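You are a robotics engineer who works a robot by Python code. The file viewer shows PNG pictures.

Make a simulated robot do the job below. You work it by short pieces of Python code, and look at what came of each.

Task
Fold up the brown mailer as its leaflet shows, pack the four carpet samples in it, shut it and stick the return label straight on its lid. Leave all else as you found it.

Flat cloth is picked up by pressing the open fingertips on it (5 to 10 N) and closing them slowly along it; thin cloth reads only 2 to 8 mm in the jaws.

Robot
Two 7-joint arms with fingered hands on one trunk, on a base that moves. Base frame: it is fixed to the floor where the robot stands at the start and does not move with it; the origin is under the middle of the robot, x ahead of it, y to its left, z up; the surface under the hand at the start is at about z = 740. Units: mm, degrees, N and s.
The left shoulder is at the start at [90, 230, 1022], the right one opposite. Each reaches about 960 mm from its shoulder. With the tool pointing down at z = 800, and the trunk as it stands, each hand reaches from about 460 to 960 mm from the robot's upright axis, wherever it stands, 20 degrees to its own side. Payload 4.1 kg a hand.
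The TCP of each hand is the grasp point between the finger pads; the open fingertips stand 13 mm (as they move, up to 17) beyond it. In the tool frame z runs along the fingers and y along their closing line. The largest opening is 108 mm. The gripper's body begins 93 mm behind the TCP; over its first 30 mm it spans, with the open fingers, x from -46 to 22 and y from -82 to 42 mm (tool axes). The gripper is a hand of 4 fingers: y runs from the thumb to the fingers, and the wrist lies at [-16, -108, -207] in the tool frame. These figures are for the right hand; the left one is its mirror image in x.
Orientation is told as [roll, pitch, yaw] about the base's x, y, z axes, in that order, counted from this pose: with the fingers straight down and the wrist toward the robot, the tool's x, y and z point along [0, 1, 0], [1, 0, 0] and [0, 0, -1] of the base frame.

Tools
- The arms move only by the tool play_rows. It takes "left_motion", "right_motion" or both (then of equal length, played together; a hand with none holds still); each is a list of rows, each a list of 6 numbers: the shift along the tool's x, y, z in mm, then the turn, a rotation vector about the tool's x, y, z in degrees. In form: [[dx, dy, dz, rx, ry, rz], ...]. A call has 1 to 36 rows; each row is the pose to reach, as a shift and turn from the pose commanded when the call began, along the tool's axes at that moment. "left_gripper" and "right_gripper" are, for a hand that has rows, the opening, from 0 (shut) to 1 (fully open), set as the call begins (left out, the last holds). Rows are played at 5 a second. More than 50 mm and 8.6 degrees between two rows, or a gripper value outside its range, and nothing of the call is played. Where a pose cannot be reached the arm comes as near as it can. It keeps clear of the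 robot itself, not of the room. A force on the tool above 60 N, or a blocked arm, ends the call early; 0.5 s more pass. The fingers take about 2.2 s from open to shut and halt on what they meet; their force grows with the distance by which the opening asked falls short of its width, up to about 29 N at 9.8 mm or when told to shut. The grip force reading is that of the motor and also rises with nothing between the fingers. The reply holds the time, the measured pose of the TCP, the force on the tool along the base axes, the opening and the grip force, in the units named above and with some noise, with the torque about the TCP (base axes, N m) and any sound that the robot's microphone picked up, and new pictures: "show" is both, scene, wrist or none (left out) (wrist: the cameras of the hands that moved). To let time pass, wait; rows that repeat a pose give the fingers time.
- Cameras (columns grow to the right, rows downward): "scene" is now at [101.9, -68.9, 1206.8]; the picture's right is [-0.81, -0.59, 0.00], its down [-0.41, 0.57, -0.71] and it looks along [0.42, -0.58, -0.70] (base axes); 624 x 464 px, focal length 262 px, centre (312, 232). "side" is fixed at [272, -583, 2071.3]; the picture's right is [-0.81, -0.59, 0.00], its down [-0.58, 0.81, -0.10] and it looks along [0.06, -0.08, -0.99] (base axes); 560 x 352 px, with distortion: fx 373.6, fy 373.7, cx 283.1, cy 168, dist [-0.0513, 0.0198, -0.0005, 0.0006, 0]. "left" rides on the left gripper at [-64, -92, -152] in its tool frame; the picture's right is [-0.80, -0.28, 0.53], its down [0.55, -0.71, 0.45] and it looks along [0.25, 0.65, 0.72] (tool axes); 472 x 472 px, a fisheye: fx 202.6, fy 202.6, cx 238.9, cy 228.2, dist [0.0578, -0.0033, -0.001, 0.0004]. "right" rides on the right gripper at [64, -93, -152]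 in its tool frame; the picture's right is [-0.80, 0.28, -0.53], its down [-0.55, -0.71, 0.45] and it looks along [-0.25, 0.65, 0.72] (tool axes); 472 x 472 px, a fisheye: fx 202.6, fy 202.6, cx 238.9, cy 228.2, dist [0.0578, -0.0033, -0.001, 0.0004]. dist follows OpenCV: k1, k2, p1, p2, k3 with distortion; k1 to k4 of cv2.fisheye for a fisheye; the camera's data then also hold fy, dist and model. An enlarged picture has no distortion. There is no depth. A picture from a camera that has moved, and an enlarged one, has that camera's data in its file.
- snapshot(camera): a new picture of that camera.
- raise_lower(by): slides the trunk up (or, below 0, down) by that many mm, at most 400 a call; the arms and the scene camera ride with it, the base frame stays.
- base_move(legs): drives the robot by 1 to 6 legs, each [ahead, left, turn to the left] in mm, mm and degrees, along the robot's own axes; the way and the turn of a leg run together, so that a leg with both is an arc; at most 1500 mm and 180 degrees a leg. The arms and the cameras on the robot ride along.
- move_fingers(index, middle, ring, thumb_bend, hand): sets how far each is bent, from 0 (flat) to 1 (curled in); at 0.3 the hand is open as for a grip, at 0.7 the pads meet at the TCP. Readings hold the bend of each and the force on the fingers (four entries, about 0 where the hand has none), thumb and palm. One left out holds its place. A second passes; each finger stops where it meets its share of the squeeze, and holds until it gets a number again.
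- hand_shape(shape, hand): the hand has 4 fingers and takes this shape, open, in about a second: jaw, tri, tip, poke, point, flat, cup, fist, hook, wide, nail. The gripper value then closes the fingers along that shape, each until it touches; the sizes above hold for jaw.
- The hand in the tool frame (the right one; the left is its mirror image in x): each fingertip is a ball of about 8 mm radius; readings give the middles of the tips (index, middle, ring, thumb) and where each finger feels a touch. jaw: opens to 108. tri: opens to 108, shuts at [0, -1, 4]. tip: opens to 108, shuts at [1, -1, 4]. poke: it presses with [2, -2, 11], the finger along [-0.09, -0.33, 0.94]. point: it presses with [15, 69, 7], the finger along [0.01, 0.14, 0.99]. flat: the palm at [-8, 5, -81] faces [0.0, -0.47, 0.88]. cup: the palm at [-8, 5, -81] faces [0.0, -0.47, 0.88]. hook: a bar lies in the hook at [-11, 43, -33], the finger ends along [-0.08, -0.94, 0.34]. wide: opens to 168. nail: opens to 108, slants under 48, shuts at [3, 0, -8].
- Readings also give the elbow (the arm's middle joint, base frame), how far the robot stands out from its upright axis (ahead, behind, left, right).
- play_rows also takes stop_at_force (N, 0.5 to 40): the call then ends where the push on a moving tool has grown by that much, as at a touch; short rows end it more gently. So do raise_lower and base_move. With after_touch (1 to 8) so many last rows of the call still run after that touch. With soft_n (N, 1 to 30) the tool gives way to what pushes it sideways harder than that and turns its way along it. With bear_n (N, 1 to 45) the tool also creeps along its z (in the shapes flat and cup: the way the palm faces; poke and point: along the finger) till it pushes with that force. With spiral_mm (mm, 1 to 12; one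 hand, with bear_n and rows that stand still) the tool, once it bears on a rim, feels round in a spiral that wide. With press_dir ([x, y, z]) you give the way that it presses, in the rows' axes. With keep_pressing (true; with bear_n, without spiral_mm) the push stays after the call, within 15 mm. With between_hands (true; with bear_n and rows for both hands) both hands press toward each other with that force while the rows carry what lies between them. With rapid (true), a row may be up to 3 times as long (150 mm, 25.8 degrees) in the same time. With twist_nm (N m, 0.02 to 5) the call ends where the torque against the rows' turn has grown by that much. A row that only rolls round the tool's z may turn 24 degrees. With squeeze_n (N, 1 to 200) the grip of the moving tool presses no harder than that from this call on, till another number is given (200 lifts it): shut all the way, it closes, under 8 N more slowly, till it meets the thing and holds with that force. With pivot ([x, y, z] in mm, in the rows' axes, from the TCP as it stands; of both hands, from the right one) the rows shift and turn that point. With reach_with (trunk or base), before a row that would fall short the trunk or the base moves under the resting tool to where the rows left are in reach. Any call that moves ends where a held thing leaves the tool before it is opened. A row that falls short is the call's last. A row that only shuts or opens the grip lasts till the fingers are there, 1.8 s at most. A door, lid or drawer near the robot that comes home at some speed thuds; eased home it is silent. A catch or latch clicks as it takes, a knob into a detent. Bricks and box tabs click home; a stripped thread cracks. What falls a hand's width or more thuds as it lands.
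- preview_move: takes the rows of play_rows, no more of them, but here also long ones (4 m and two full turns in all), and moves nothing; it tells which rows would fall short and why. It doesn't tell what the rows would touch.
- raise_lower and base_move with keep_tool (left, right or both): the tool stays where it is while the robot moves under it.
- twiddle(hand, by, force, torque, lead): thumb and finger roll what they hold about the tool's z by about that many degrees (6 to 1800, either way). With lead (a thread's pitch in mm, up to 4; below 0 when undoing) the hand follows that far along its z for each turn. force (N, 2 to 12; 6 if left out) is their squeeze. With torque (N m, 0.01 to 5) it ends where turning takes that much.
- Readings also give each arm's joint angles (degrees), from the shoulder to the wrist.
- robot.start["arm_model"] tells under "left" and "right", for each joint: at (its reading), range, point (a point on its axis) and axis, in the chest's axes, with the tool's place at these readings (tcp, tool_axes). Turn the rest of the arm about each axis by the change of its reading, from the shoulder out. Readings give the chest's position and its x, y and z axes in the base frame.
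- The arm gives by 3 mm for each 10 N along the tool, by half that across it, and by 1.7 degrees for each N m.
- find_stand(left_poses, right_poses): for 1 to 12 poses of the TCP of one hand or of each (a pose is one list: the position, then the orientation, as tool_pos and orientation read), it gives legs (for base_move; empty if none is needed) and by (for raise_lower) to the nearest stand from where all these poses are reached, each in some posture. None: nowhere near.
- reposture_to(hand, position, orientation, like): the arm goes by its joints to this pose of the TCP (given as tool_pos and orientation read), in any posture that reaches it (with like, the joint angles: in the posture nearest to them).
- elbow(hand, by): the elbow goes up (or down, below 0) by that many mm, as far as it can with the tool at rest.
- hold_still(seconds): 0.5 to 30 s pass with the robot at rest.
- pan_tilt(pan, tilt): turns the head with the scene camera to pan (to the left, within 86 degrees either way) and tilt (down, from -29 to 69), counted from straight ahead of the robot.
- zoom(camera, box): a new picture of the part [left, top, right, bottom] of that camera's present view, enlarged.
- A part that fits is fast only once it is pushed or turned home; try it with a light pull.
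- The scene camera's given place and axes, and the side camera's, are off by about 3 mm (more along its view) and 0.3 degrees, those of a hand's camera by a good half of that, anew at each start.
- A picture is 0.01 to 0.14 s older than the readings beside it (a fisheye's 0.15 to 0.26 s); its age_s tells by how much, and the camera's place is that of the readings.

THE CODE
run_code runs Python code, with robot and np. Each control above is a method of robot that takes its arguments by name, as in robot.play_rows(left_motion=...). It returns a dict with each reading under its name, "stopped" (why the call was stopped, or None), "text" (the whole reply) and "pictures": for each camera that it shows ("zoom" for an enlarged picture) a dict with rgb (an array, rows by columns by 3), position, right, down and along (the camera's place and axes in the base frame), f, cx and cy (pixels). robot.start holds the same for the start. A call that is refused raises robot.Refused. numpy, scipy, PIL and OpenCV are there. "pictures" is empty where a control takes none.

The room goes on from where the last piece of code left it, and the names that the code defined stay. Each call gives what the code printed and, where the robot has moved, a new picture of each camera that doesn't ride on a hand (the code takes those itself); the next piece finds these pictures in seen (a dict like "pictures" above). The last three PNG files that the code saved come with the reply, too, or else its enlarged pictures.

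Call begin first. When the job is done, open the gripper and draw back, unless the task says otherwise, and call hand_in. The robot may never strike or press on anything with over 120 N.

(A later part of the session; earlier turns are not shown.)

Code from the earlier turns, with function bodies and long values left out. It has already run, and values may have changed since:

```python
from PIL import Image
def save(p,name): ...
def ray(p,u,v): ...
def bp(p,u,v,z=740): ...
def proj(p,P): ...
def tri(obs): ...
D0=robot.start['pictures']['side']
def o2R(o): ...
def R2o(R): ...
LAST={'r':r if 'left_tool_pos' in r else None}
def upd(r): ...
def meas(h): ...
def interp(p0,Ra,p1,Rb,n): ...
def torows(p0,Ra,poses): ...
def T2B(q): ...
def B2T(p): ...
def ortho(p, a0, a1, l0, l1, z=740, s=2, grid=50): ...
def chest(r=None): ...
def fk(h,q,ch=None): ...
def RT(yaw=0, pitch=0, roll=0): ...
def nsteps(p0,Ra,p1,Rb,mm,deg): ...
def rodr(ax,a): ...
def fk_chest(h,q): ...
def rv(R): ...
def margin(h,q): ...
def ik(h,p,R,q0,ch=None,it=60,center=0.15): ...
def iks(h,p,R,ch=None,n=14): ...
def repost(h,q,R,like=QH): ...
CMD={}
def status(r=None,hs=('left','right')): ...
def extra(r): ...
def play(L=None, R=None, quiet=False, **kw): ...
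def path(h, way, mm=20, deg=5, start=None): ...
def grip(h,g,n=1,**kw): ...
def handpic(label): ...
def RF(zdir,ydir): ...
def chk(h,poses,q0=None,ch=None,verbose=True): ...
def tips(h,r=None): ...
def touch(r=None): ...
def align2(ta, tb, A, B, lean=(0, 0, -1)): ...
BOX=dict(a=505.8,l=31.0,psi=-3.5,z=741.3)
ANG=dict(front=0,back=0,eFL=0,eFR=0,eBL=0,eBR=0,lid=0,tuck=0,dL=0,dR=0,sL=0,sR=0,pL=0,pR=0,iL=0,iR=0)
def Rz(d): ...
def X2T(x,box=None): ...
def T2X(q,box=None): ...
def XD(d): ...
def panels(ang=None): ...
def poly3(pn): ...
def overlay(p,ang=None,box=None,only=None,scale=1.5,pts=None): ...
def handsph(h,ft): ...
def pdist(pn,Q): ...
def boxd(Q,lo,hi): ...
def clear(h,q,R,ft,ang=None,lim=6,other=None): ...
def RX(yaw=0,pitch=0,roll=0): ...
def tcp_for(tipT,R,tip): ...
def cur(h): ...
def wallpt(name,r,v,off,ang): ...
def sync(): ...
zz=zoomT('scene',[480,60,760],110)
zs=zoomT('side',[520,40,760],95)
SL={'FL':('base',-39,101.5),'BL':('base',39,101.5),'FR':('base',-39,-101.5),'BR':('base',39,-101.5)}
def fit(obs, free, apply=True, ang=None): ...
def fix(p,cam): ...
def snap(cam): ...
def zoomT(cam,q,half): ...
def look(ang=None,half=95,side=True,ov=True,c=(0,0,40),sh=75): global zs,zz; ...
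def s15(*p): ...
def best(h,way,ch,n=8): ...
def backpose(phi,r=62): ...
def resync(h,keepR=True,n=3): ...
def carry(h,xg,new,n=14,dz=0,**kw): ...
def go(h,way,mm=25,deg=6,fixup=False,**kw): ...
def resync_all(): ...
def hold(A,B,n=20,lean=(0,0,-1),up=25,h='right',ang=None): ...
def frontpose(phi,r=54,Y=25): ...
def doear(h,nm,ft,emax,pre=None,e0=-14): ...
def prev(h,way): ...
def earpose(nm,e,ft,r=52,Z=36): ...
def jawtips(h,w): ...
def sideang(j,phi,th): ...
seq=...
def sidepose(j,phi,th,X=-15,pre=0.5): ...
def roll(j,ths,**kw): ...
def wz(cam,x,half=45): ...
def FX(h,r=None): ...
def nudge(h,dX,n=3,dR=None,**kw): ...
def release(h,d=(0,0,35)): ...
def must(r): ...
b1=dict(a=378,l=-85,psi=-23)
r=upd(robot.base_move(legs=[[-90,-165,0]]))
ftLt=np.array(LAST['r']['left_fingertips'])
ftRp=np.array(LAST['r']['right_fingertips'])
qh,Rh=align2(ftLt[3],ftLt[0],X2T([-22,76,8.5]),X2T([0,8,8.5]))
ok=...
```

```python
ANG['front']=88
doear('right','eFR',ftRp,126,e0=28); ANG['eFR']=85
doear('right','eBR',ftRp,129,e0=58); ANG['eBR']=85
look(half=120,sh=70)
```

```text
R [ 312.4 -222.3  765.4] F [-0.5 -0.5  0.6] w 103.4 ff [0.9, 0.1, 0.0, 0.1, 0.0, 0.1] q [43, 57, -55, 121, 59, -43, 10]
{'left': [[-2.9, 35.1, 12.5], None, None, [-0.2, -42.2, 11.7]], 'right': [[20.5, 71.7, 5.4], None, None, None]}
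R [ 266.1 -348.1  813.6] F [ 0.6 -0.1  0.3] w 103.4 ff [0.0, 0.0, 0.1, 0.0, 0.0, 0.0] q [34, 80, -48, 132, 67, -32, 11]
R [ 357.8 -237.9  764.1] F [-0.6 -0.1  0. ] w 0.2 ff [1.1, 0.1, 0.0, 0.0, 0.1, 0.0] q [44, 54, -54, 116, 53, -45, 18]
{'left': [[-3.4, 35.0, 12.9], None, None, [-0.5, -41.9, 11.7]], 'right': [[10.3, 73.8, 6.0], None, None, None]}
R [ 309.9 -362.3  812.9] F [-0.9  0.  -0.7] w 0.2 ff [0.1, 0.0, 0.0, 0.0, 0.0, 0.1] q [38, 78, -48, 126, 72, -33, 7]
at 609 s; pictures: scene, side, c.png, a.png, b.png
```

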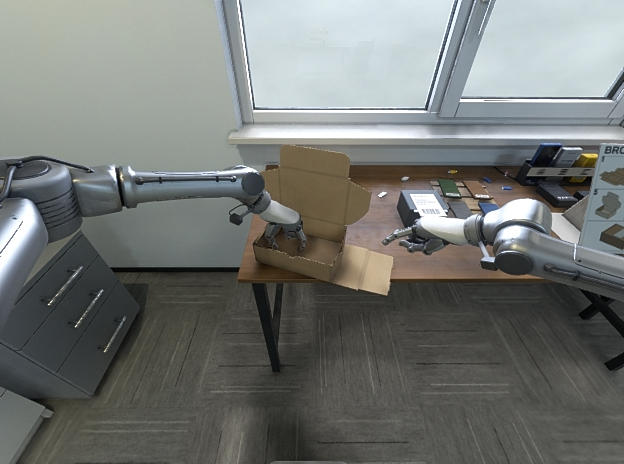

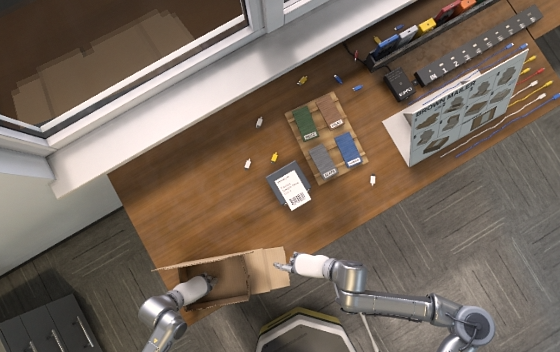

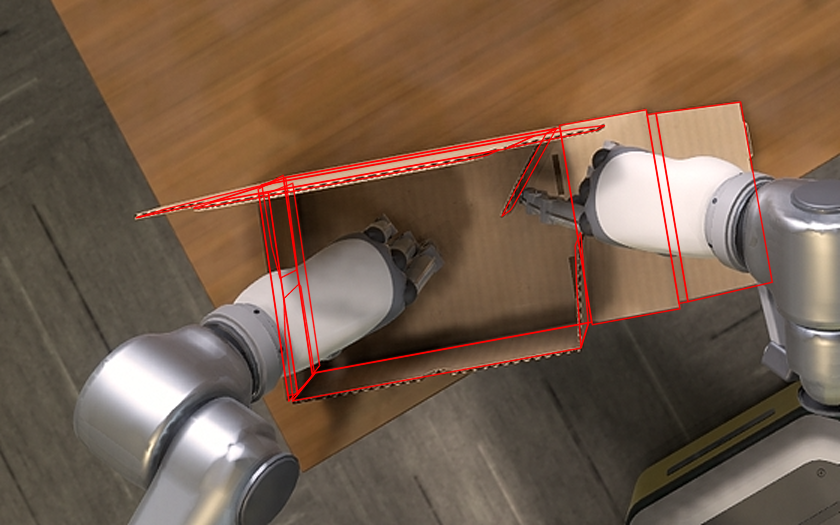

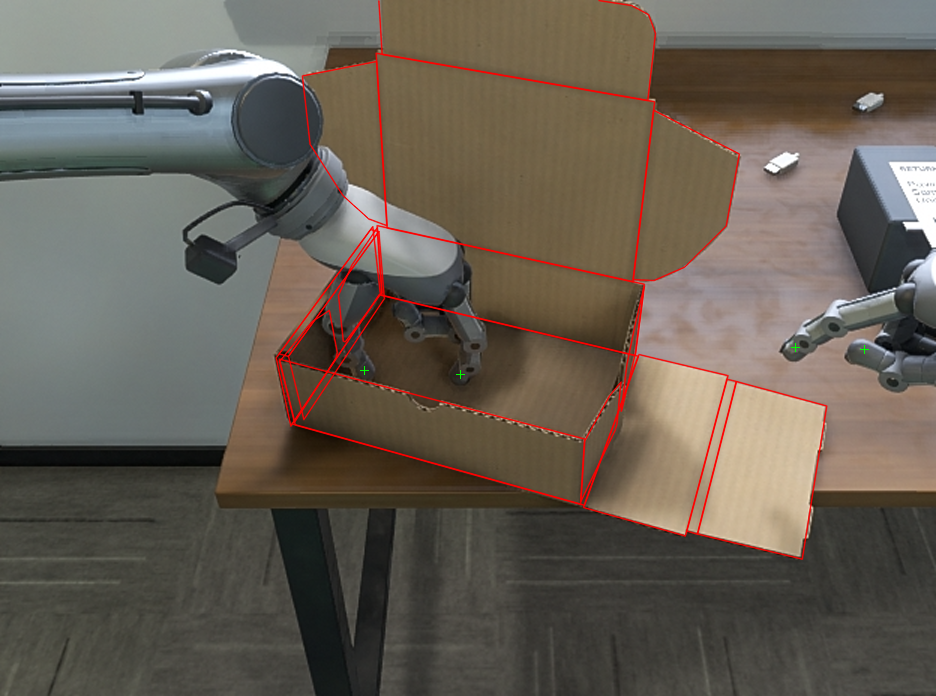

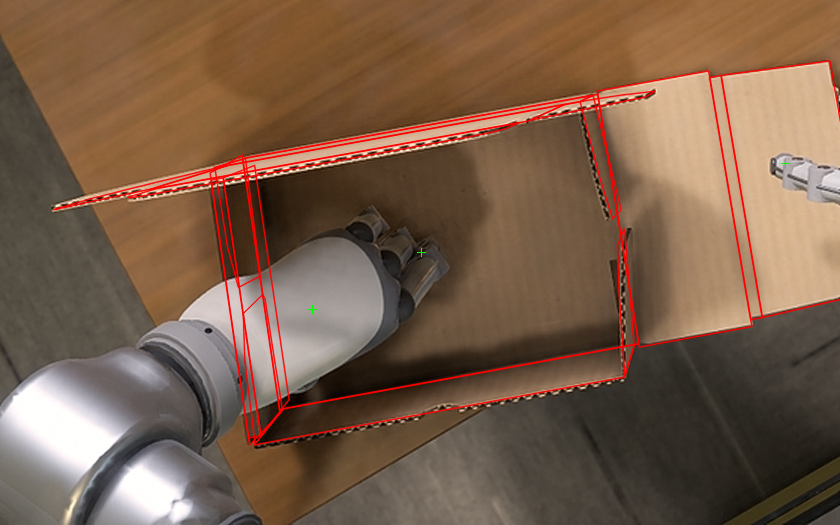

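```python
upd(robot.hand_shape(shape='jaw',hand='right')); grip('right',58/108,2,quiet=True)
def sp(phi,th=0): return sidepose('R',phi,th,X=np.interp(phi,[20,65],[-42,-15]))
q0,Rq,_,_=sp(-12)
way=[(q0+XD([-10,-55,120]),Rq),(q0+XD([-10,-52,20]),Rq),(q0+XD([-5,-44,-5]),Rq),(q0,Rq)]
for q,R in way: print(q,clear('right',q,R,jawtips('right',58),lim=25))
for phi,th_ in seq[1:]+[(10,0),(20,0)]:
    q,R,w,A=sp(phi,th_); print(phi,th_,q,round(w),clear('right',q,R,jawtips('right',w),A,other=cur('left')),'|',clear(*cur('left'),A,lim=-4))
prev('right',way+[sp(*p)[:2] for p in seq[1:]]); o=chk('right',path('right',way+[sp(*p)[:2] for p in seq[1:]]))
```

```text
[ 220.5 -348.5  800.8] 
[ 221.5 -345.7  700.8] iR/index2:16 iR/middle2:22 table/ring2:19
[ 228.8 -339.7  675.8] iR/index2:19 iR/index1:20 table/ring2:13 table/ring1:20 table/middle2:24
[ 247.7 -299.7  680.8] iR/middle1:-11 iR/middle2:-10 iR/index1:-10 iR/index2:-10 iR/ring2:-7 iR/ring1:-7 table/ring2:-5 table/ring1:2 table/middle2:5 table/middle1:16 table/index2:19
0 0 [ 246.2 -303.9  705.8] 58 iR/ring2:-9 iR/middle2:-7 iR/index2:-6 table/ring2:-6 table/middle2:5 | 
30 0 [ 256.3 -297.3  768.3] 58 iR/middle2:-9 iR/index2:-8 iR/ring2:-8 iR/index1:5 | 
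60 0 [ 290.2 -271.9  818.4] 58 iR/index2:-4 iR/middle2:-3 iR/ring2:-2 | 
90 0 [ 313.  -221.5  843.8] 58 iR/middle2:0 iR/index2:1 iR/ring2:3 | 
90 30 [ 321.4 -196.9  841.8] 58 iR/middle2:0 iR/index2:0 iR/ring2:4 | 
90 60 [ 328.4 -176.3  827.5] 58 iR/index2:0 iR/middle2:0 iR/ring2:4 | 
90 75 [ 330.8 -169.2  816.7] 58 eFR/thumb2:3 sR/thumb2:5 iR/index2:0 iR/middle2:0 iR/ring2:4 | 
90 90 [ 332.4 -164.5  808.5] 54 eFR/thumb2:-2 sR/thumb2:0 iR/index2:-1 iR/middle2:0 iR/ring2:3 | 
90 105 [ 332.7 -163.6  799.2] 52 eFR/thumb2:-2 sR/thumb2:0 iR/index2:-1 iR/middle2:0 iR/ring2:3 | 
90 120 [ 332.5 -164.2  790.4] 47 eFR/thumb2:-2 sR/thumb2:0 iR/index2:-1 iR/middle2:0 iR/ring2:2 | 
90 135 [ 331.6 -166.8  783.5] 39 eFR/thumb2:-2 sR/thumb2:0 iR/index2:-1 iR/middle2:0 iR/ring2:2 | 
90 150 [ 330.4 -170.4  778.3] 29 eFR/thumb2:-2 sR/thumb2:0 iR/index2:-1 iR/middle2:0 iR/ring2:1 | 
90 165 [ 328.9 -174.8  774.2] 19 eFR/thumb2:-2 sR/thumb2:0 iR/index2:-1 iR/middle2:0 iR/ring2:0 | 
90 180 [ 327.3 -179.5  772.4] 9 eFR/thumb2:-2 sR/thumb2:0 iR/index2:-1 iR/ring2:-1 iR/middle2:0 | 
10 0 [ 246.3 -303.6  727. ] 58 iR/ring2:-7 iR/index2:-7 iR/middle2:-6 | 
20 0 [ 247.6 -299.8  747.7] 58 iR/ring2:-8 iR/middle2:-8 iR/index2:-7 | 
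every row is in reach
right min margin 14 max err 0.0 end q [  98.   51. -128.  104.   12.    6.   79.] elbow [ 149. -521. 1178.] wrist [ 303. -301.  971.]
at 612 s; pictures: scene, side
```

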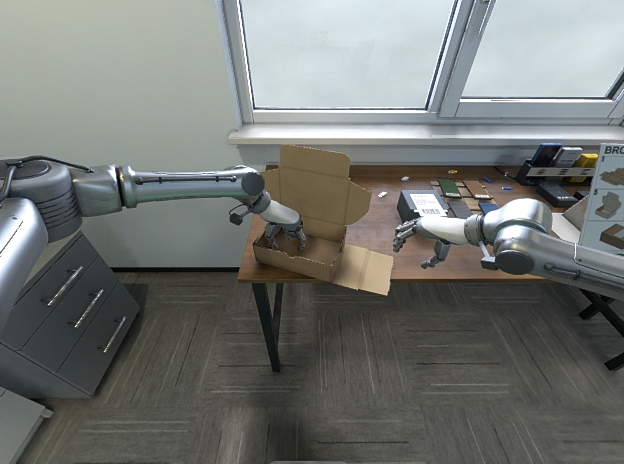

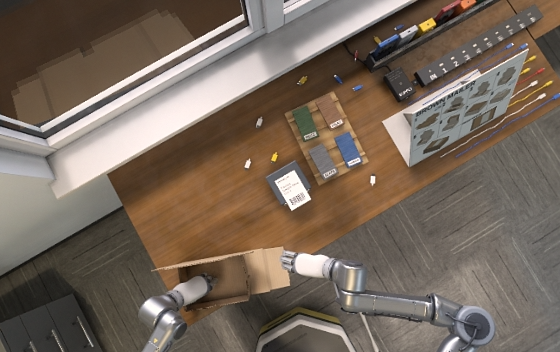

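```python
def sp(phi,th=0): return sidepose('R',phi,th,X=np.interp(phi,[10,25,65],[-60,-45,-15]))
q0,Rq,_,_=sp(-15)
way=[(q0+XD([-10,-55,125]),Rq),(q0+XD([-10,-52,20]),Rq),(q0+XD([-5,-44,0]),Rq),(q0,Rq)]
for q,R in way+[sp(p)[:2] for p in(0,10,18,25)]: print(q,clear('right',q,R,jawtips('right',58),lim=10))
must(go('right',way[:1],fixup=True,quiet=True))
must(go('right',way[1:],mm=10,stop_at_force=5))
must(go('right',[sp(p)[:2] for p in(0,10,18,25,40,50,55)],mm=8,deg=3)); print(touch())
must(go('right',[sp(p,t)[:2] for p,t in((62,0),(70,2),(80,5),(90,8))],mm=5,deg=3)); print(touch())
look(sideang('R',90,8),half=100,sh=60,c=(0,-60,60))
```

```text
[ 204.1 -340.9  799.8] 
[ 205.1 -338.1  694.8] 
[ 212.4 -332.1  674.8] 
[ 231.3 -292.   674.8] iR/ring1:-9 iR/ring2:-9 iR/middle1:-7 iR/middle2:-5 iR/index1:6 iR/index2:7
[ 229.2 -298.1  705.8] iR/ring2:-9 iR/middle2:-7 iR/index2:0
[ 229.3 -297.8  727. ] iR/middle2:4 iR/index2:5 iR/ring2:6
[ 237.8 -297.6  743.6] 
[ 246.1 -297.1  758.2] 
R [ 228.4 -291.2  675.5] F [ 0.6 -0.5 -1. ] w 57.6 ff [0.0, 0.1, 0.0, 0.0, 0.1, 0.0] q [-2, 52, -42, 116, 33, 13, 2]
R [ 281.3 -277.3  810.3] F [-1.  -0.6 -0.6] w 57.7 ff [0.0, 1.1, 0.0, 0.1, 0.0, 0.1] q [35, 74, -67, 119, 37, 17, 24]
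{'left': [[-3.2, 34.6, 12.5], None, None, [0.4, -42.3, 11.8]], 'right': [None, [-7.6, 58.1, -5.2], None, None]}
R [ 313.7 -215.   844.2] F [-0.5 -0.3 -0.2] w 57.6 ff [0.5, 0.4, 0.0, 0.1, 0.0, 0.1] q [62, 70, -87, 115, 28, 13, 43]
{'left': [[-2.7, 34.8, 12.7], None, None, [-0.1, -41.5, 12.1]], 'right': [[4.0, 39.0, 12.9], None, None, None]}
at 632 s; pictures: scene, side, a.png, b.png
```

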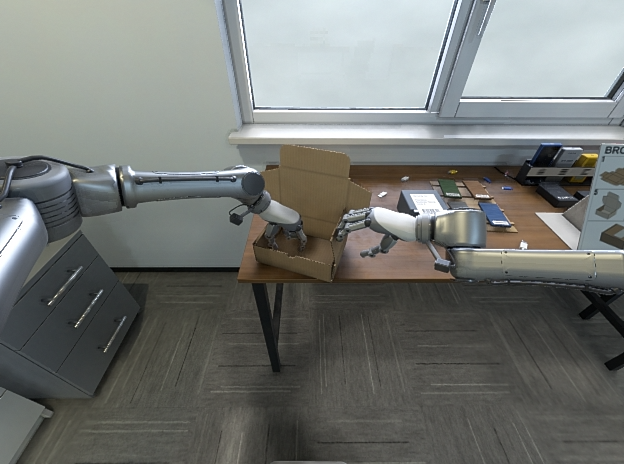

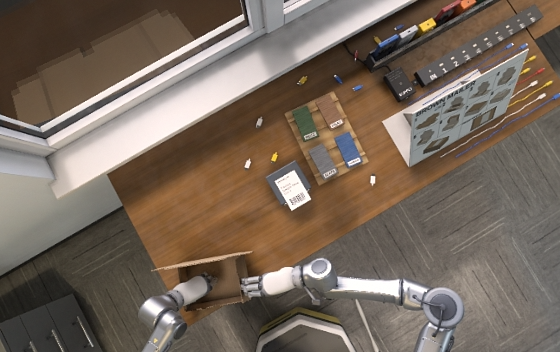

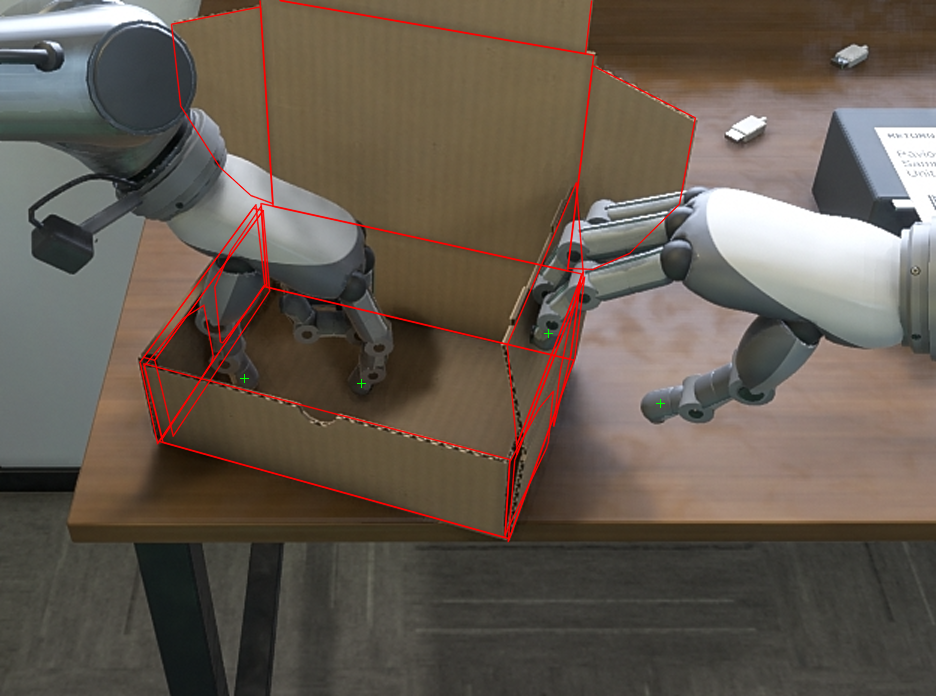

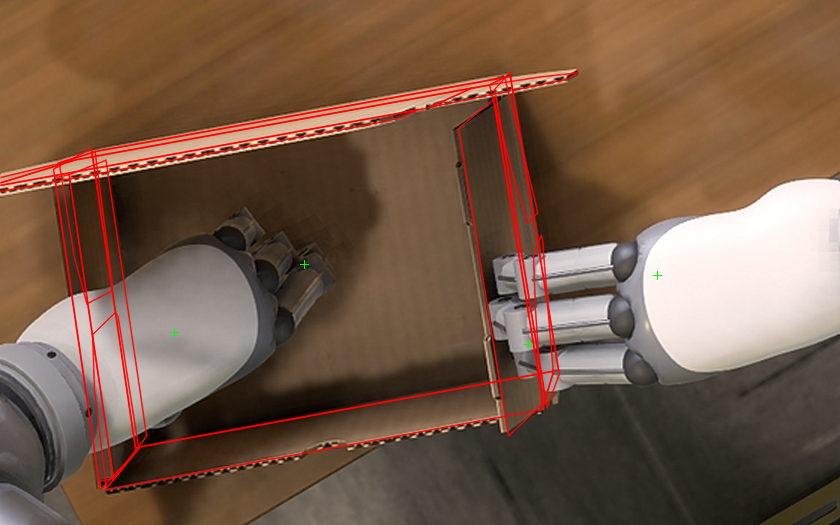

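```python
ANG.update(eFR=90,eBR=90)
must(go('right',[sp(90,t)[:2] for t in(20,35,50,62,75)],mm=5,deg=3)); print(touch())
roll('R',[83,90])
za=zoomT('scene',X2T([0,-60,60]),80); Image.fromarray(overlay(za,sideang('R',90,90))).save('c.png')
roll('R',[112,124,135,145,155],pre=1.5)
look(sideang('R',90,155),half=100,sh=60,c=(0,-60,60))
```

```text
R [ 328.9 -169.8  817.4] F [-1.2 -0.7  1.4] w 57.6 ff [0.1, 2.2, 0.0, 0.1, 0.1, 0.1] q [60, 62, -84, 111, 28, 9, 42]
{'left': [[-2.4, 35.1, 13.0], None, None, [0.4, -42.1, 11.1]], 'right': [None, [-11.5, 34.8, 13.6], None, None]}
83 w 53 52.9 F [-0.2 -1.8  1.2] ff [0.0, 2.2, 0.0, 0.1, 0.1, 0.0] mid [-17.2 -61.2  87.2] th [ -23.  -117.7   50.9]
90 w 54 53.8 F [ 0.1 -1.6  1.9] ff [0.1, 1.9, 0.1, 0.0, 0.3, 0.0] mid [-16.6 -57.6  81.9] th [ -23.8 -118.7   46.9]
112 w 49 48.3 F [-0.1 -3.3  4.2] ff [0.5, 1.0, 0.0, 0.0, 3.8, 0.0] mid [-18.  -59.3  64.3] th [ -25.8 -117.7   41. ]
124 w 44 44.5 F [ 0.5 -3.3  3.3] ff [1.4, 0.7, 0.1, 0.0, 3.9, 0.0] mid [-18.2 -58.7  54.4] th [ -24.8 -116.6   36.6]
135 w 38 42.6 F [ 1.5 -0.6  3.2] ff [1.4, 0.4, 1.4, 0.0, 3.4, 0.1] mid [-18.  -62.3  46.2] th [ -25.8 -117.3   31.8]
145 w 32 38.3 F [-0.3 -0.7  3.8] ff [2.1, 0.4, 0.7, 0.0, 2.3, 0.0] mid [-17.5 -67.9  41.6] th [ -25.7 -118.2   32.5]
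155 w 25 30.6 F [-1.  -2.3  1.5] ff [2.3, 0.9, 0.0, 0.0, 5.8, 0.0] mid [-17.9 -73.6  35.6] th [ -26.4 -116.1   32. ]
at 642 s; pictures: scene, side, c.png, a.png, b.png
```

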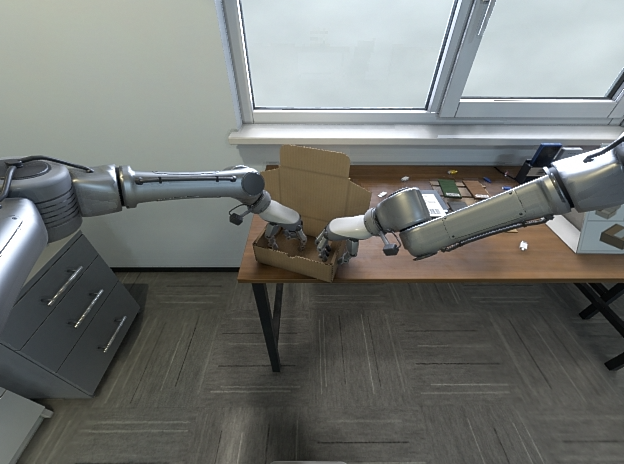

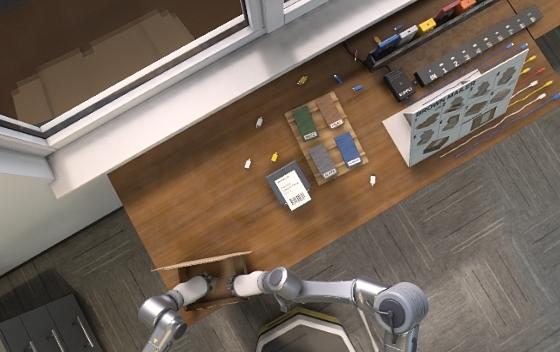

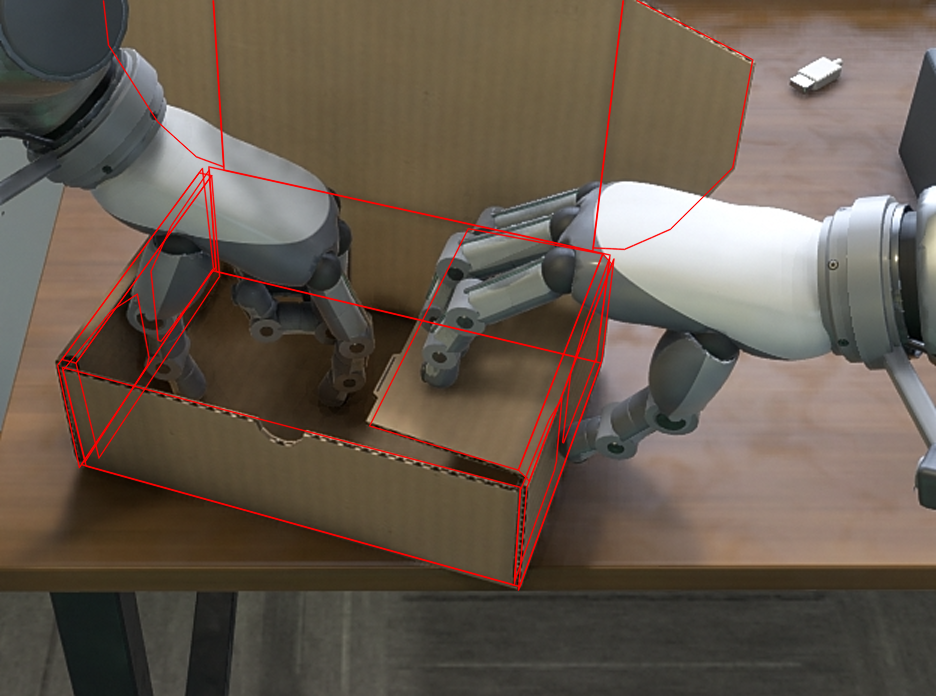

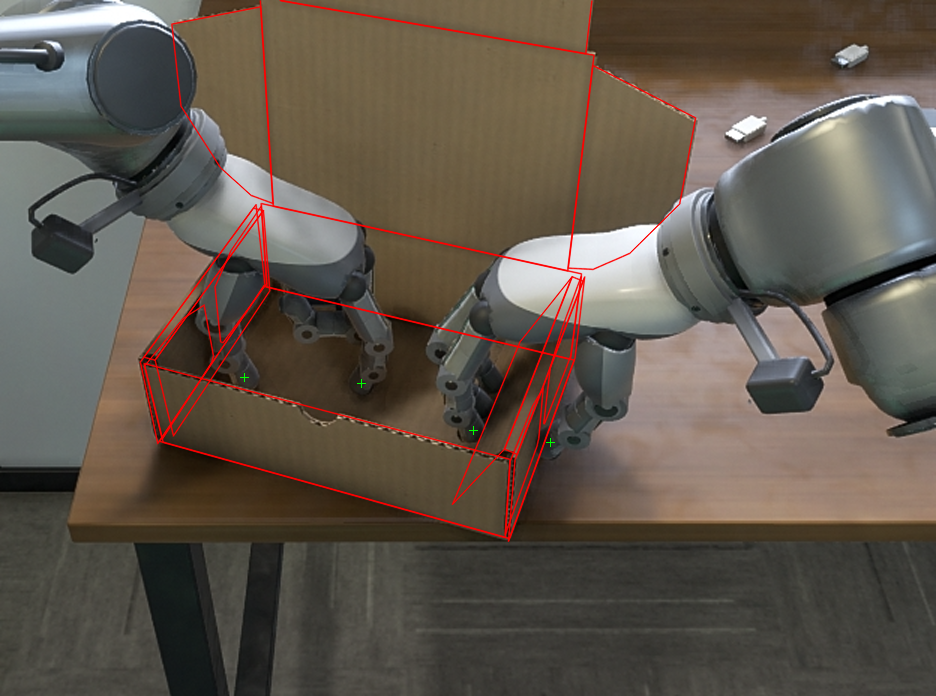

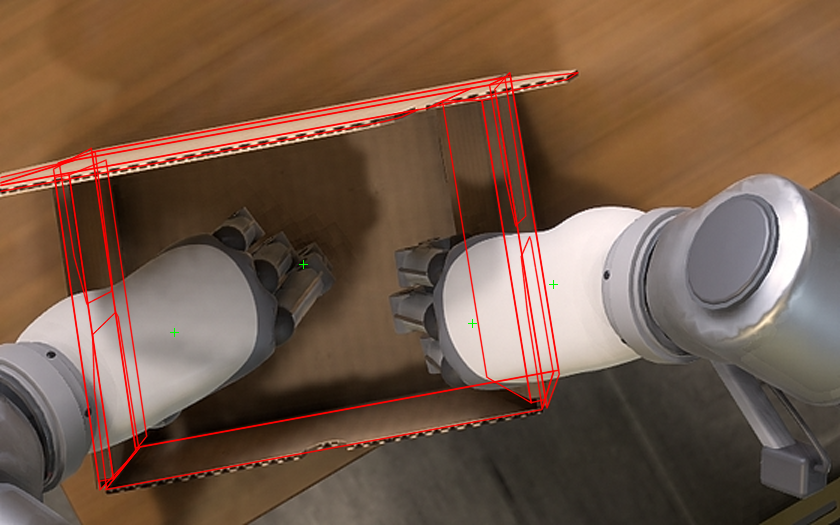

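```python
roll('R',[165],pre=0.5)
r=nudge('right',[0,-1.5,2],n=6,right_gripper=0.0)
for i in range(9):
    f=FX('right')
    if r['right_width']<10: break
    r=nudge('right',[0,float(np.clip(f[1]*0.45,-2.5,2.5)),float(np.clip((f[2]+0.5)*0.45,-1,2.5))],n=6)
z1=wz('left',[-20,-95,20],60); save(z1,'a.png')
z2=zoomT('side',X2T([20,-95,10]),47); save(z2,'b.png')
```

```text
165 w 19 25.6 F [ 0.4 -3.5  5.9] ff [3.8, 1.2, 0.6, 0.0, 8.1, 0.0] mid [-16.3 -80.1  34.8] th [ -26.4 -115.2   31.3]
[0, -1.5, 2] w 23.8 F [ 1.2 -0.7  3.8] ff [4.9, 1.6, 1.7, 0.1, 8.7, 0.0] mid [-16.7 -80.3  33.6] th [ -26.7 -115.5   30.1]
[0, -0.30223074256648785, 1.9259999999999997] w 23.2 F [2.5 1.3 0.1] ff [4.6, 1.5, 2.1, 0.0, 7.2, 0.1] mid [-16.8 -80.9  34.1] th [ -26.8 -115.6   31. ]
[0, 0.594102975176459, 0.25200000000000006] w 21.0 F [ 0.9 -0.4 -0.1] ff [3.8, 2.0, 1.6, 0.0, 8.7, 0.0] mid [-18.5 -81.9  36.3] th [ -27.2 -115.6   33.1]
[0, -0.19201737923185766, 0.1935] w 20.6 F [ 0.8 -0.7  0.1] ff [4.0, 1.8, 1.5, 0.0, 8.8, 0.0] mid [-18.5 -82.1  36.3] th [ -27.2 -115.8   33.1]
[0, -0.3371165517774729, 0.2655] w 19.9 F [ 0.5 -0.   0. ] ff [3.5, 2.5, 1.7, 0.0, 7.4, 0.0] mid [-18.6 -85.6  35.9] th [ -27.  -117.4   33. ]
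[0, -0.019823576313279065, 0.2295] w 20.3 F [ 0.7 -1.   0.3] ff [3.5, 2.0, 1.4, 0.1, 8.6, 0.1] mid [-18.5 -85.1  35.7] th [ -27.3 -118.2   32.9]
[0, -0.45721798269858915, 0.35550000000000004] w 20.3 F [ 1.4  2.6 -0.1] ff [4.3, 2.5, 1.9, 0.1, 7.1, 0.0] mid [-18.6 -85.7  36.1] th [ -26.6 -118.5   32.6]
[0, 1.163237018965611, 0.189] w 19.6 F [ 0.2 -0.4  0. ] ff [3.5, 2.3, 1.4, 0.0, 9.1, 0.1] mid [-17.4 -85.   36.4] th [ -27.5 -118.1   32.3]
[0, -0.19895410404139383, 0.2295] w 19.0 F [ 1.5  0.9 -0.1] ff [3.6, 2.5, 1.5, 0.0, 7.5, 0.0] mid [-19.8 -84.8  37.1] th [ -28.2 -117.4   34.1]
[0, 0.3921851077560386, 0.162] w 19.0 F [ 1.8  0.7 -0.1] ff [3.6, 2.4, 1.5, 0.0, 7.6, 0.1] mid [-19.8 -84.8  37.1] th [ -28.2 -117.4   34.1]
at 661 s; pictures: scene, side, a.png, b.png
```

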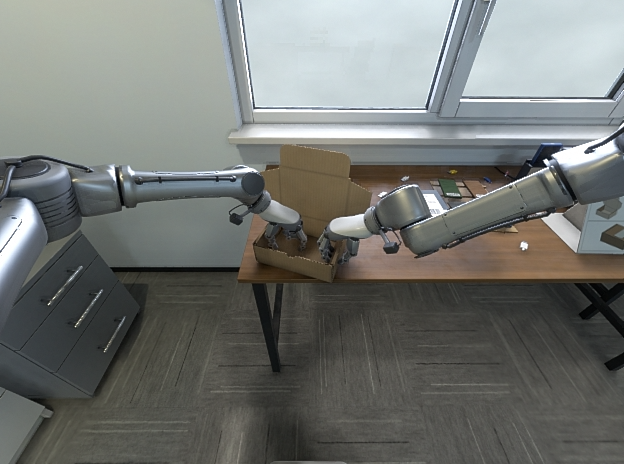

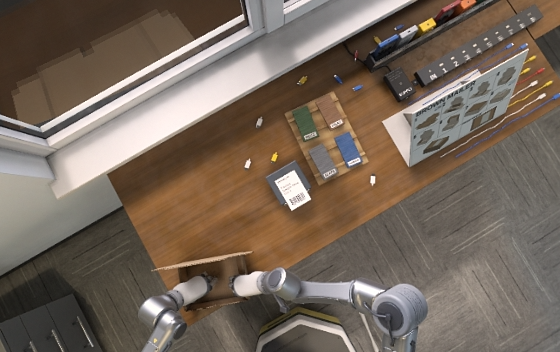

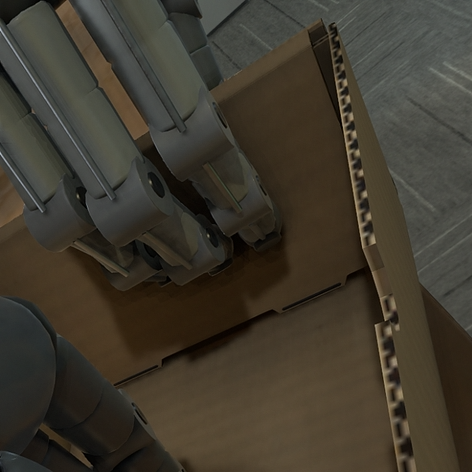

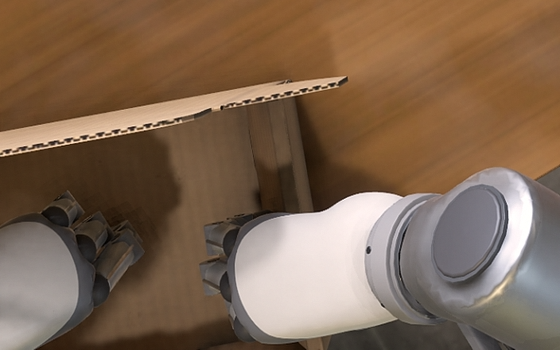

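```python
r=nudge('right',[0,0,0.5],n=8,right_gripper=0.0,squeeze_n=200)
for i in range(8):
    f=FX('right')
    if r['right_width']<9.6: break
    r=nudge('right',[0,float(np.clip(f[1]*0.45,-2.5,2.5)),float(np.clip((f[2]+0.5)*0.45,-1,2.5))],n=6)
z1=wz('left',[-20,-95,20],60); save(z1,'a.png')
z2=zoomT('side',X2T([20,-95,10]),47); save(z2,'b.png')
```

```text
[0, 0, 0.5] w 14.5 F [ 1.1 -1.1  0.3] ff [12.3, 5.7, 2.2, 0.0, 22.3, 0.0] mid [-17.8 -88.3  37.9] th [ -26.9 -117.3   36. ]
[0, -0.479825737163744, 0.342] w 14.4 F [ 0.9 -1.9  0.2] ff [11.5, 5.2, 3.2, 0.1, 22.3, 0.1] mid [-17.8 -89.4  37.7] th [ -26.9 -117.3   36. ]
[0, -0.8572292898308795, 0.3195] w 14.0 F [ 1.8 -0.4  0. ] ff [11.6, 5.3, 3.3, 0.0, 20.5, 0.1] mid [-18.  -89.9  37.8] th [ -27.1 -117.    35.3]
[0, -0.1606504787164668, 0.2295] w 11.7 F [ 1.4 -0.5  0. ] ff [11.7, 5.7, 2.3, 0.1, 21.5, 0.1] mid [-16.6 -91.4  37.9] th [ -26.4 -116.6   35.8]
[0, -0.2246803659085728, 0.225] w 10.2 F [ 1.4 -0.7 -0.4] ff [11.6, 6.8, 2.0, 0.0, 21.6, 0.0] mid [-18.1 -91.9  38.7] th [ -26.2 -116.2   35.7]
[0, -0.2980245444674823, 0.03600000000000001] w 9.9 F [ 1.3 -2.4 -0.4] ff [10.7, 5.8, 1.6, 0.1, 20.6, 0.0] mid [-18.2 -92.4  38.4] th [ -26.2 -116.2   36.2]
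[0, -1.101745652654808, 0.03600000000000001] w 7.5 F [ 0.9 -2.8 -1. ] ff [10.3, 6.4, 2.7, 0.0, 22.1, 0.1] mid [-17.9 -95.8  39.3] th [ -27.9 -115.6   37.6]
at 674 s; pictures: scene, side, a.png, b.png
```

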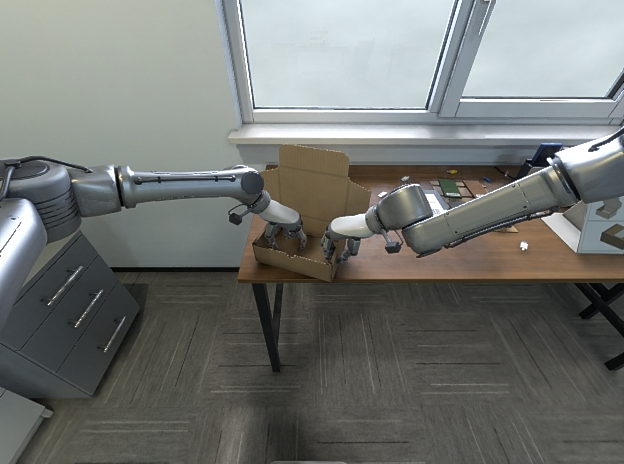

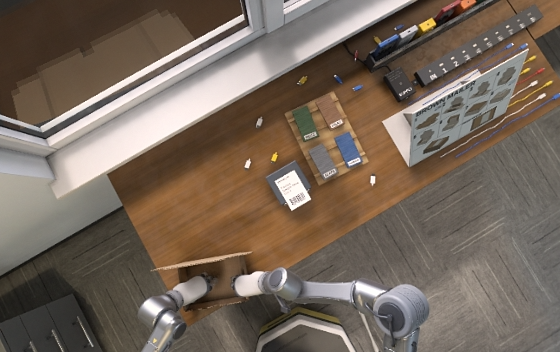

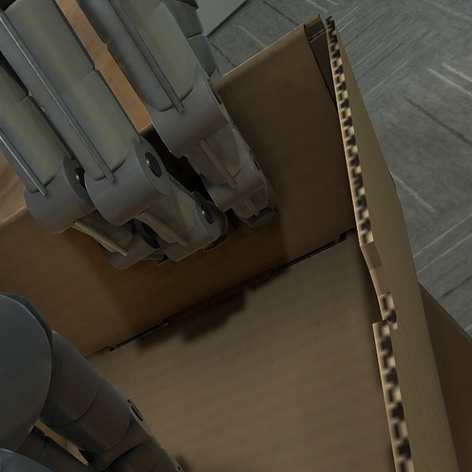

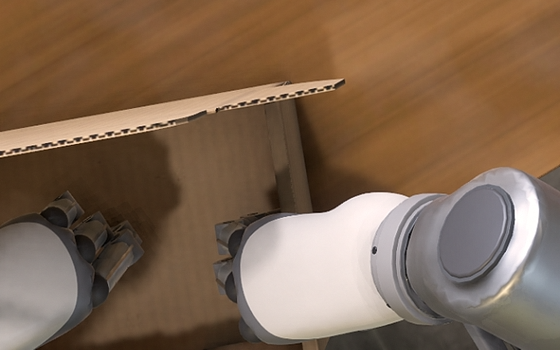

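```python
for d in ([0,0,-2],[0,0,-2],[0,0,-1.5]):
    r=nudge('right',d,n=4)
    if FX('right')[2]>4: break
r=nudge('right',[0,3,1],n=3,right_gripper=0.2)
r=nudge('right',[0,4,0],n=4,right_gripper=0.35); print(touch())
z1=wz('left',[-20,-95,20],60); save(z1,'a.png')
z2=zoomT('side',X2T([20,-95,10]),47); save(z2,'b.png')
```

```text
[0, 0, -2] w 6.8 F [ 0.5 -4.4  0. ] ff [10.2, 6.5, 2.8, 0.0, 23.0, 0.0] mid [-17.6 -95.5  37.8] th [ -27.6 -115.3   36.1]
[0, 0, -2] w 6.8 F [ 0.4 -3.7  0.1] ff [10.4, 6.4, 2.9, 0.0, 23.6, 0.0] mid [-17.6 -95.   36.5] th [ -27.6 -114.8   34.8]
[0, 0, -1.5] w 6.8 F [ 0.5 -4.3  0.3] ff [10.2, 6.5, 3.3, 0.0, 24.3, 0.0] mid [-17.6 -94.9  36.3] th [ -27.5 -114.7   34.6]
  >> heard: click, click, click, click
[0, 3, 1] w 20.3 F [-0.2 -1.4  0.3] ff [0.0, 0.0, 0.0, 0.0, 0.0, 0.0] mid [-16.4 -82.2  34.6] th [ -24.7 -120.4   30.8]
[0, 4, 0] w 34.8 F [-0.1 -0.1  0.1] ff [0.0, 0.1, 0.0, 0.0, 0.0, 0.0] mid [-16.7 -70.6  36. ] th [ -24.3 -122.3   29.9]
{'left': [[-2.4, 36.7, 13.6], None, None, [0.5, -41.7, 12.1]]}
at 681 s; pictures: scene, side, a.png, b.png
```

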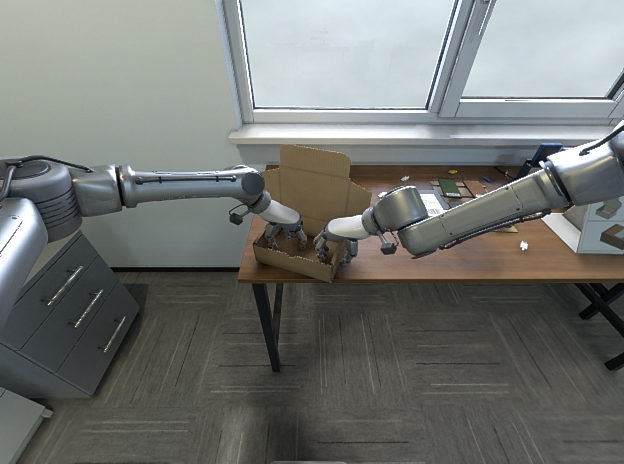

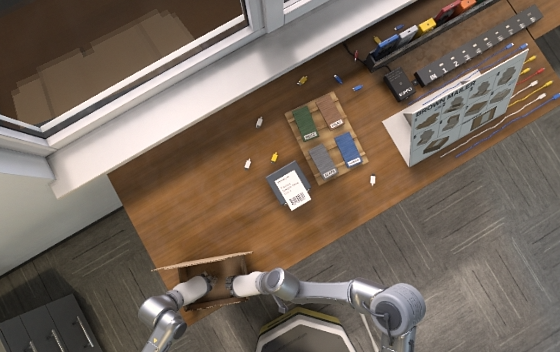

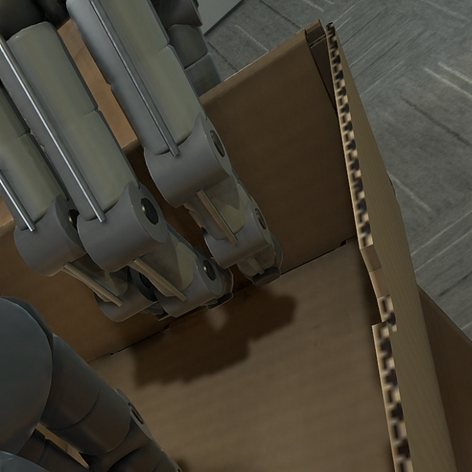

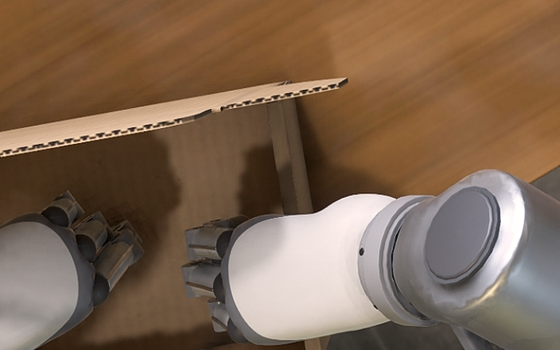

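```python
ANG.update(sideang('R',90,180))
release('left',XD([0,-8,40])); release('left',XD([0,0,75])); must(go('left',([330,170,960],RT(-60,-5)),quiet=True))
resync('right'); Rg=RX(90,-4); qg=X2T([-12,-104.5,38])
must(go('right',(qg,Rg),mm=5,deg=2,fixup=True))
must(grip('right',0.0,5,squeeze_n=20)); print(touch())
b1=dict(a=470,l=-165,psi=2); x0=T2X(B2T(CMD['right'][0]))
if prev('right',[(X2T(x0,dict(BOX,**b1)),Rz(b1['psi']-BOX['psi'])@CMD['right'][1])]):
    r=carry('right',None,b1,n=24,dz=2)
look(half=120,sh=90)
```

```text
!! off target left [ 0.7 -1.3 -9.3]
R [ 339.1 -183.6  779.9] F [-0.7 -0.6  0.7] w 34.8 ff [0.0, 0.0, 0.0, 0.1, 0.1, 0.0] q [101, 50, -130, 108, 39, 4, 54]
R [ 339.  -183.6  779.7] F [0.7 0.2 0.1] w 5.3 ff [10.9, 4.7, 3.3, 0.1, 18.8, 0.0] q [101, 50, -130, 108, 39, 4, 54]
{'right': [[8.9, 6.5, 4.5], [-8.9, 5.1, 3.5], [-26.5, 3.4, 0.2], [0.5, -3.8, 2.4]]}
every row is in reach
R [ 461.8 -270.6  780. ] F [-0.3  0.5 -0.7] w 5.1 ff [10.6, 4.3, 3.4, 0.0, 18.4, 0.0] q [90, 41, -129, 54, 5, 57, 72]
at 705 s; pictures: scene, side, a.png, b.png
```

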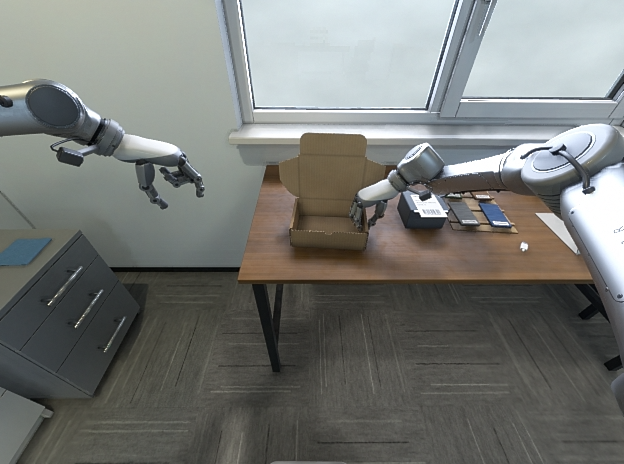

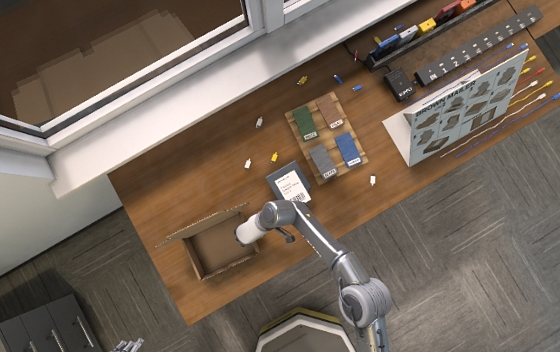

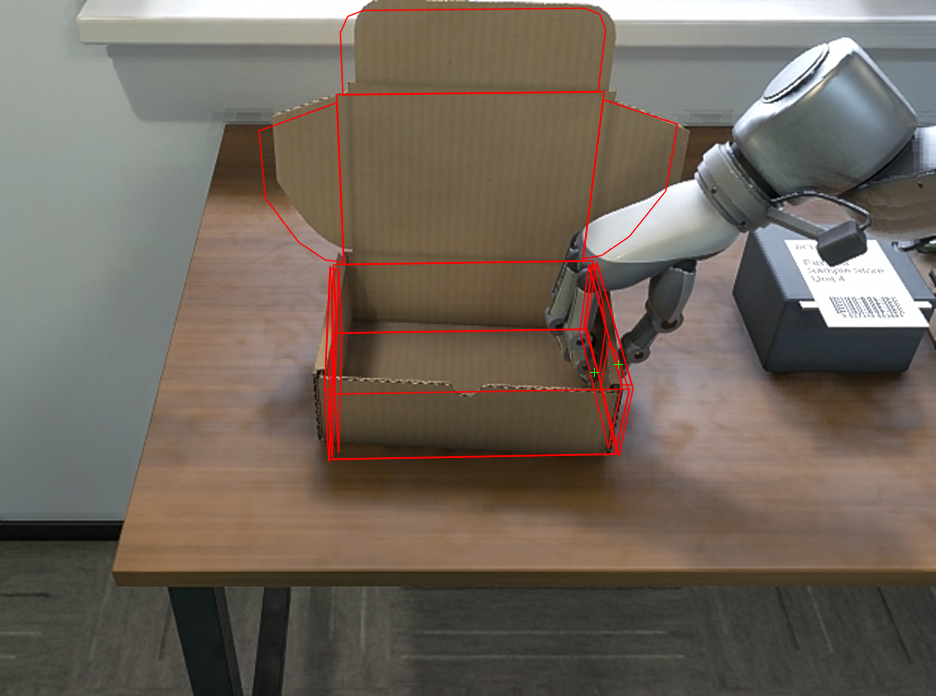

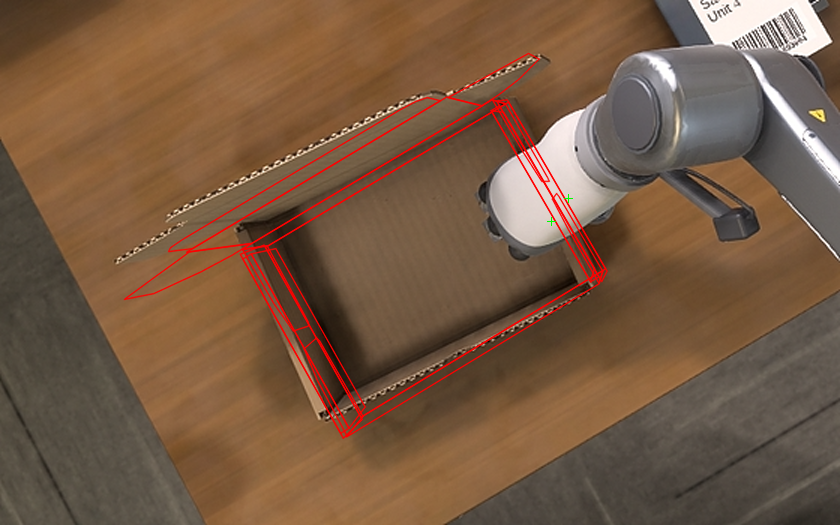

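```python
must(grip('right',0.33,4,squeeze_n=200))
release('right',(-8,-3,100)); must(go('right',([300,-420,1050],RT(45,-5)),quiet=True))
r=repost('right',[150,-500,1080],RT(35,-25))
must(go('left',([250,100,1120],RT(-45,-5)),quiet=True))
r=upd(robot.raise_lower(by=90))
r=upd(robot.base_move(legs=[[120,-360,0]])); print(r['stopped'],B2T([*r['robot x, y, heading'][:2],0])); resync_all(); status(); print(r['right_elbow'],r['chest position'])
r=upd(robot.pan_tilt(pan=-10,tilt=48))
d1=zoomT('scene',[620,-660,750],62); save(d1,'a.png'); d2=zoomT('side',[620,-660,750],75); save(d2,'b.png')
```

```text
R [ 461.9 -270.4  780. ] F [ 0.3 -0.5 -0.8] w 35.8 ff [0.0, 0.0, 0.1, 0.1, 0.0, 0.0] q [90, 41, -129, 54, 5, 57, 72]
ik [ 53. 140. -71. 134.  12.  26.  88.] 0.0
right None [ 149.4 -499.  1080.2] [52.5, 140.6, -71.0, 134.9, 13.7, 25.3, 86.6] chest 1075.6
stopped in leg 1: the robot was blocked (the scanner: something stands in the base's way); the commanded pose is now the measured one [-220.1 -280.6    0. ]
L [ 314.1  -70.2 1208.8] F [-0.2  0.5  0.1] w 61.1 ff [0.1, 0.1, 0.0, 0.0, 0.0, 0.0] q [108, 91, -76, 129, 109, -55, 20]
R [ 208.6 -668.3 1169.7] F [ 0.2 -0.5  0.1] w 35.8 ff [0.0, 0.1, 0.0, 0.0, 0.0, 0.1] q [52, 141, -71, 135, 14, 25, 87]
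[-584.8, -613.7, 1390.5] [-314.6, -165.4, 1166.3]
at 732 s; pictures: scene, side, a.png, b.png
```

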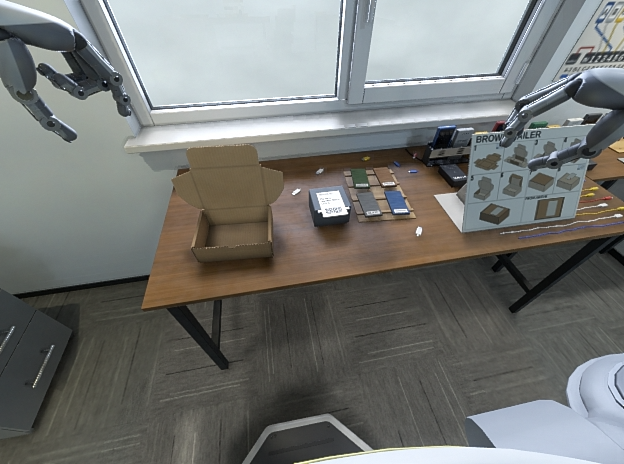

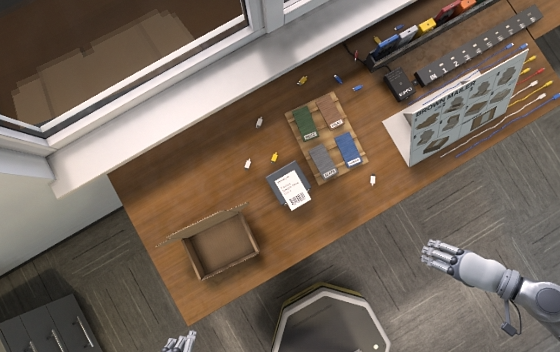

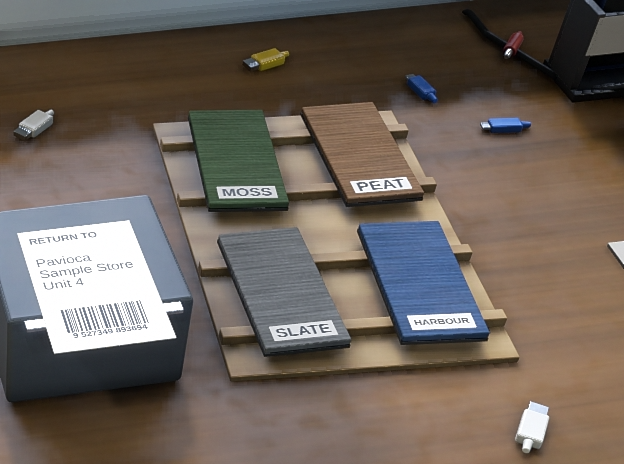

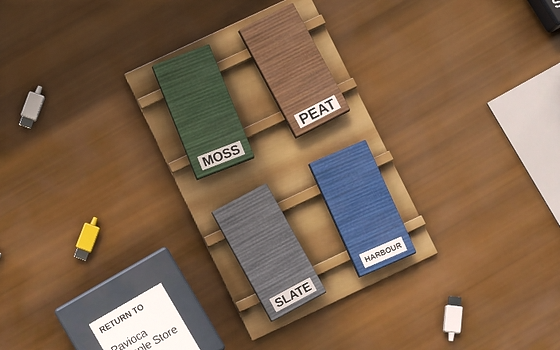

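```python
z=fix(robot.zoom(camera='side',box=[260,255,420,352])['pictures']['zoom'],'side'); save(z,'a.png')
print(B2T(bp(D0,358,298,5)),B2T(bp(D0,378,350,5)))
r=upd(robot.pan_tilt(pan=-75,tilt=69)); save(r['pictures']['scene'],'b.png')
w=snap('right'); save(w,'c.png')
```

```text
[-130.9 -529.2    5. ] [-421.7 -487.4    5. ]
at 734 s; pictures: scene, side, a.png, b.png, c.png
```

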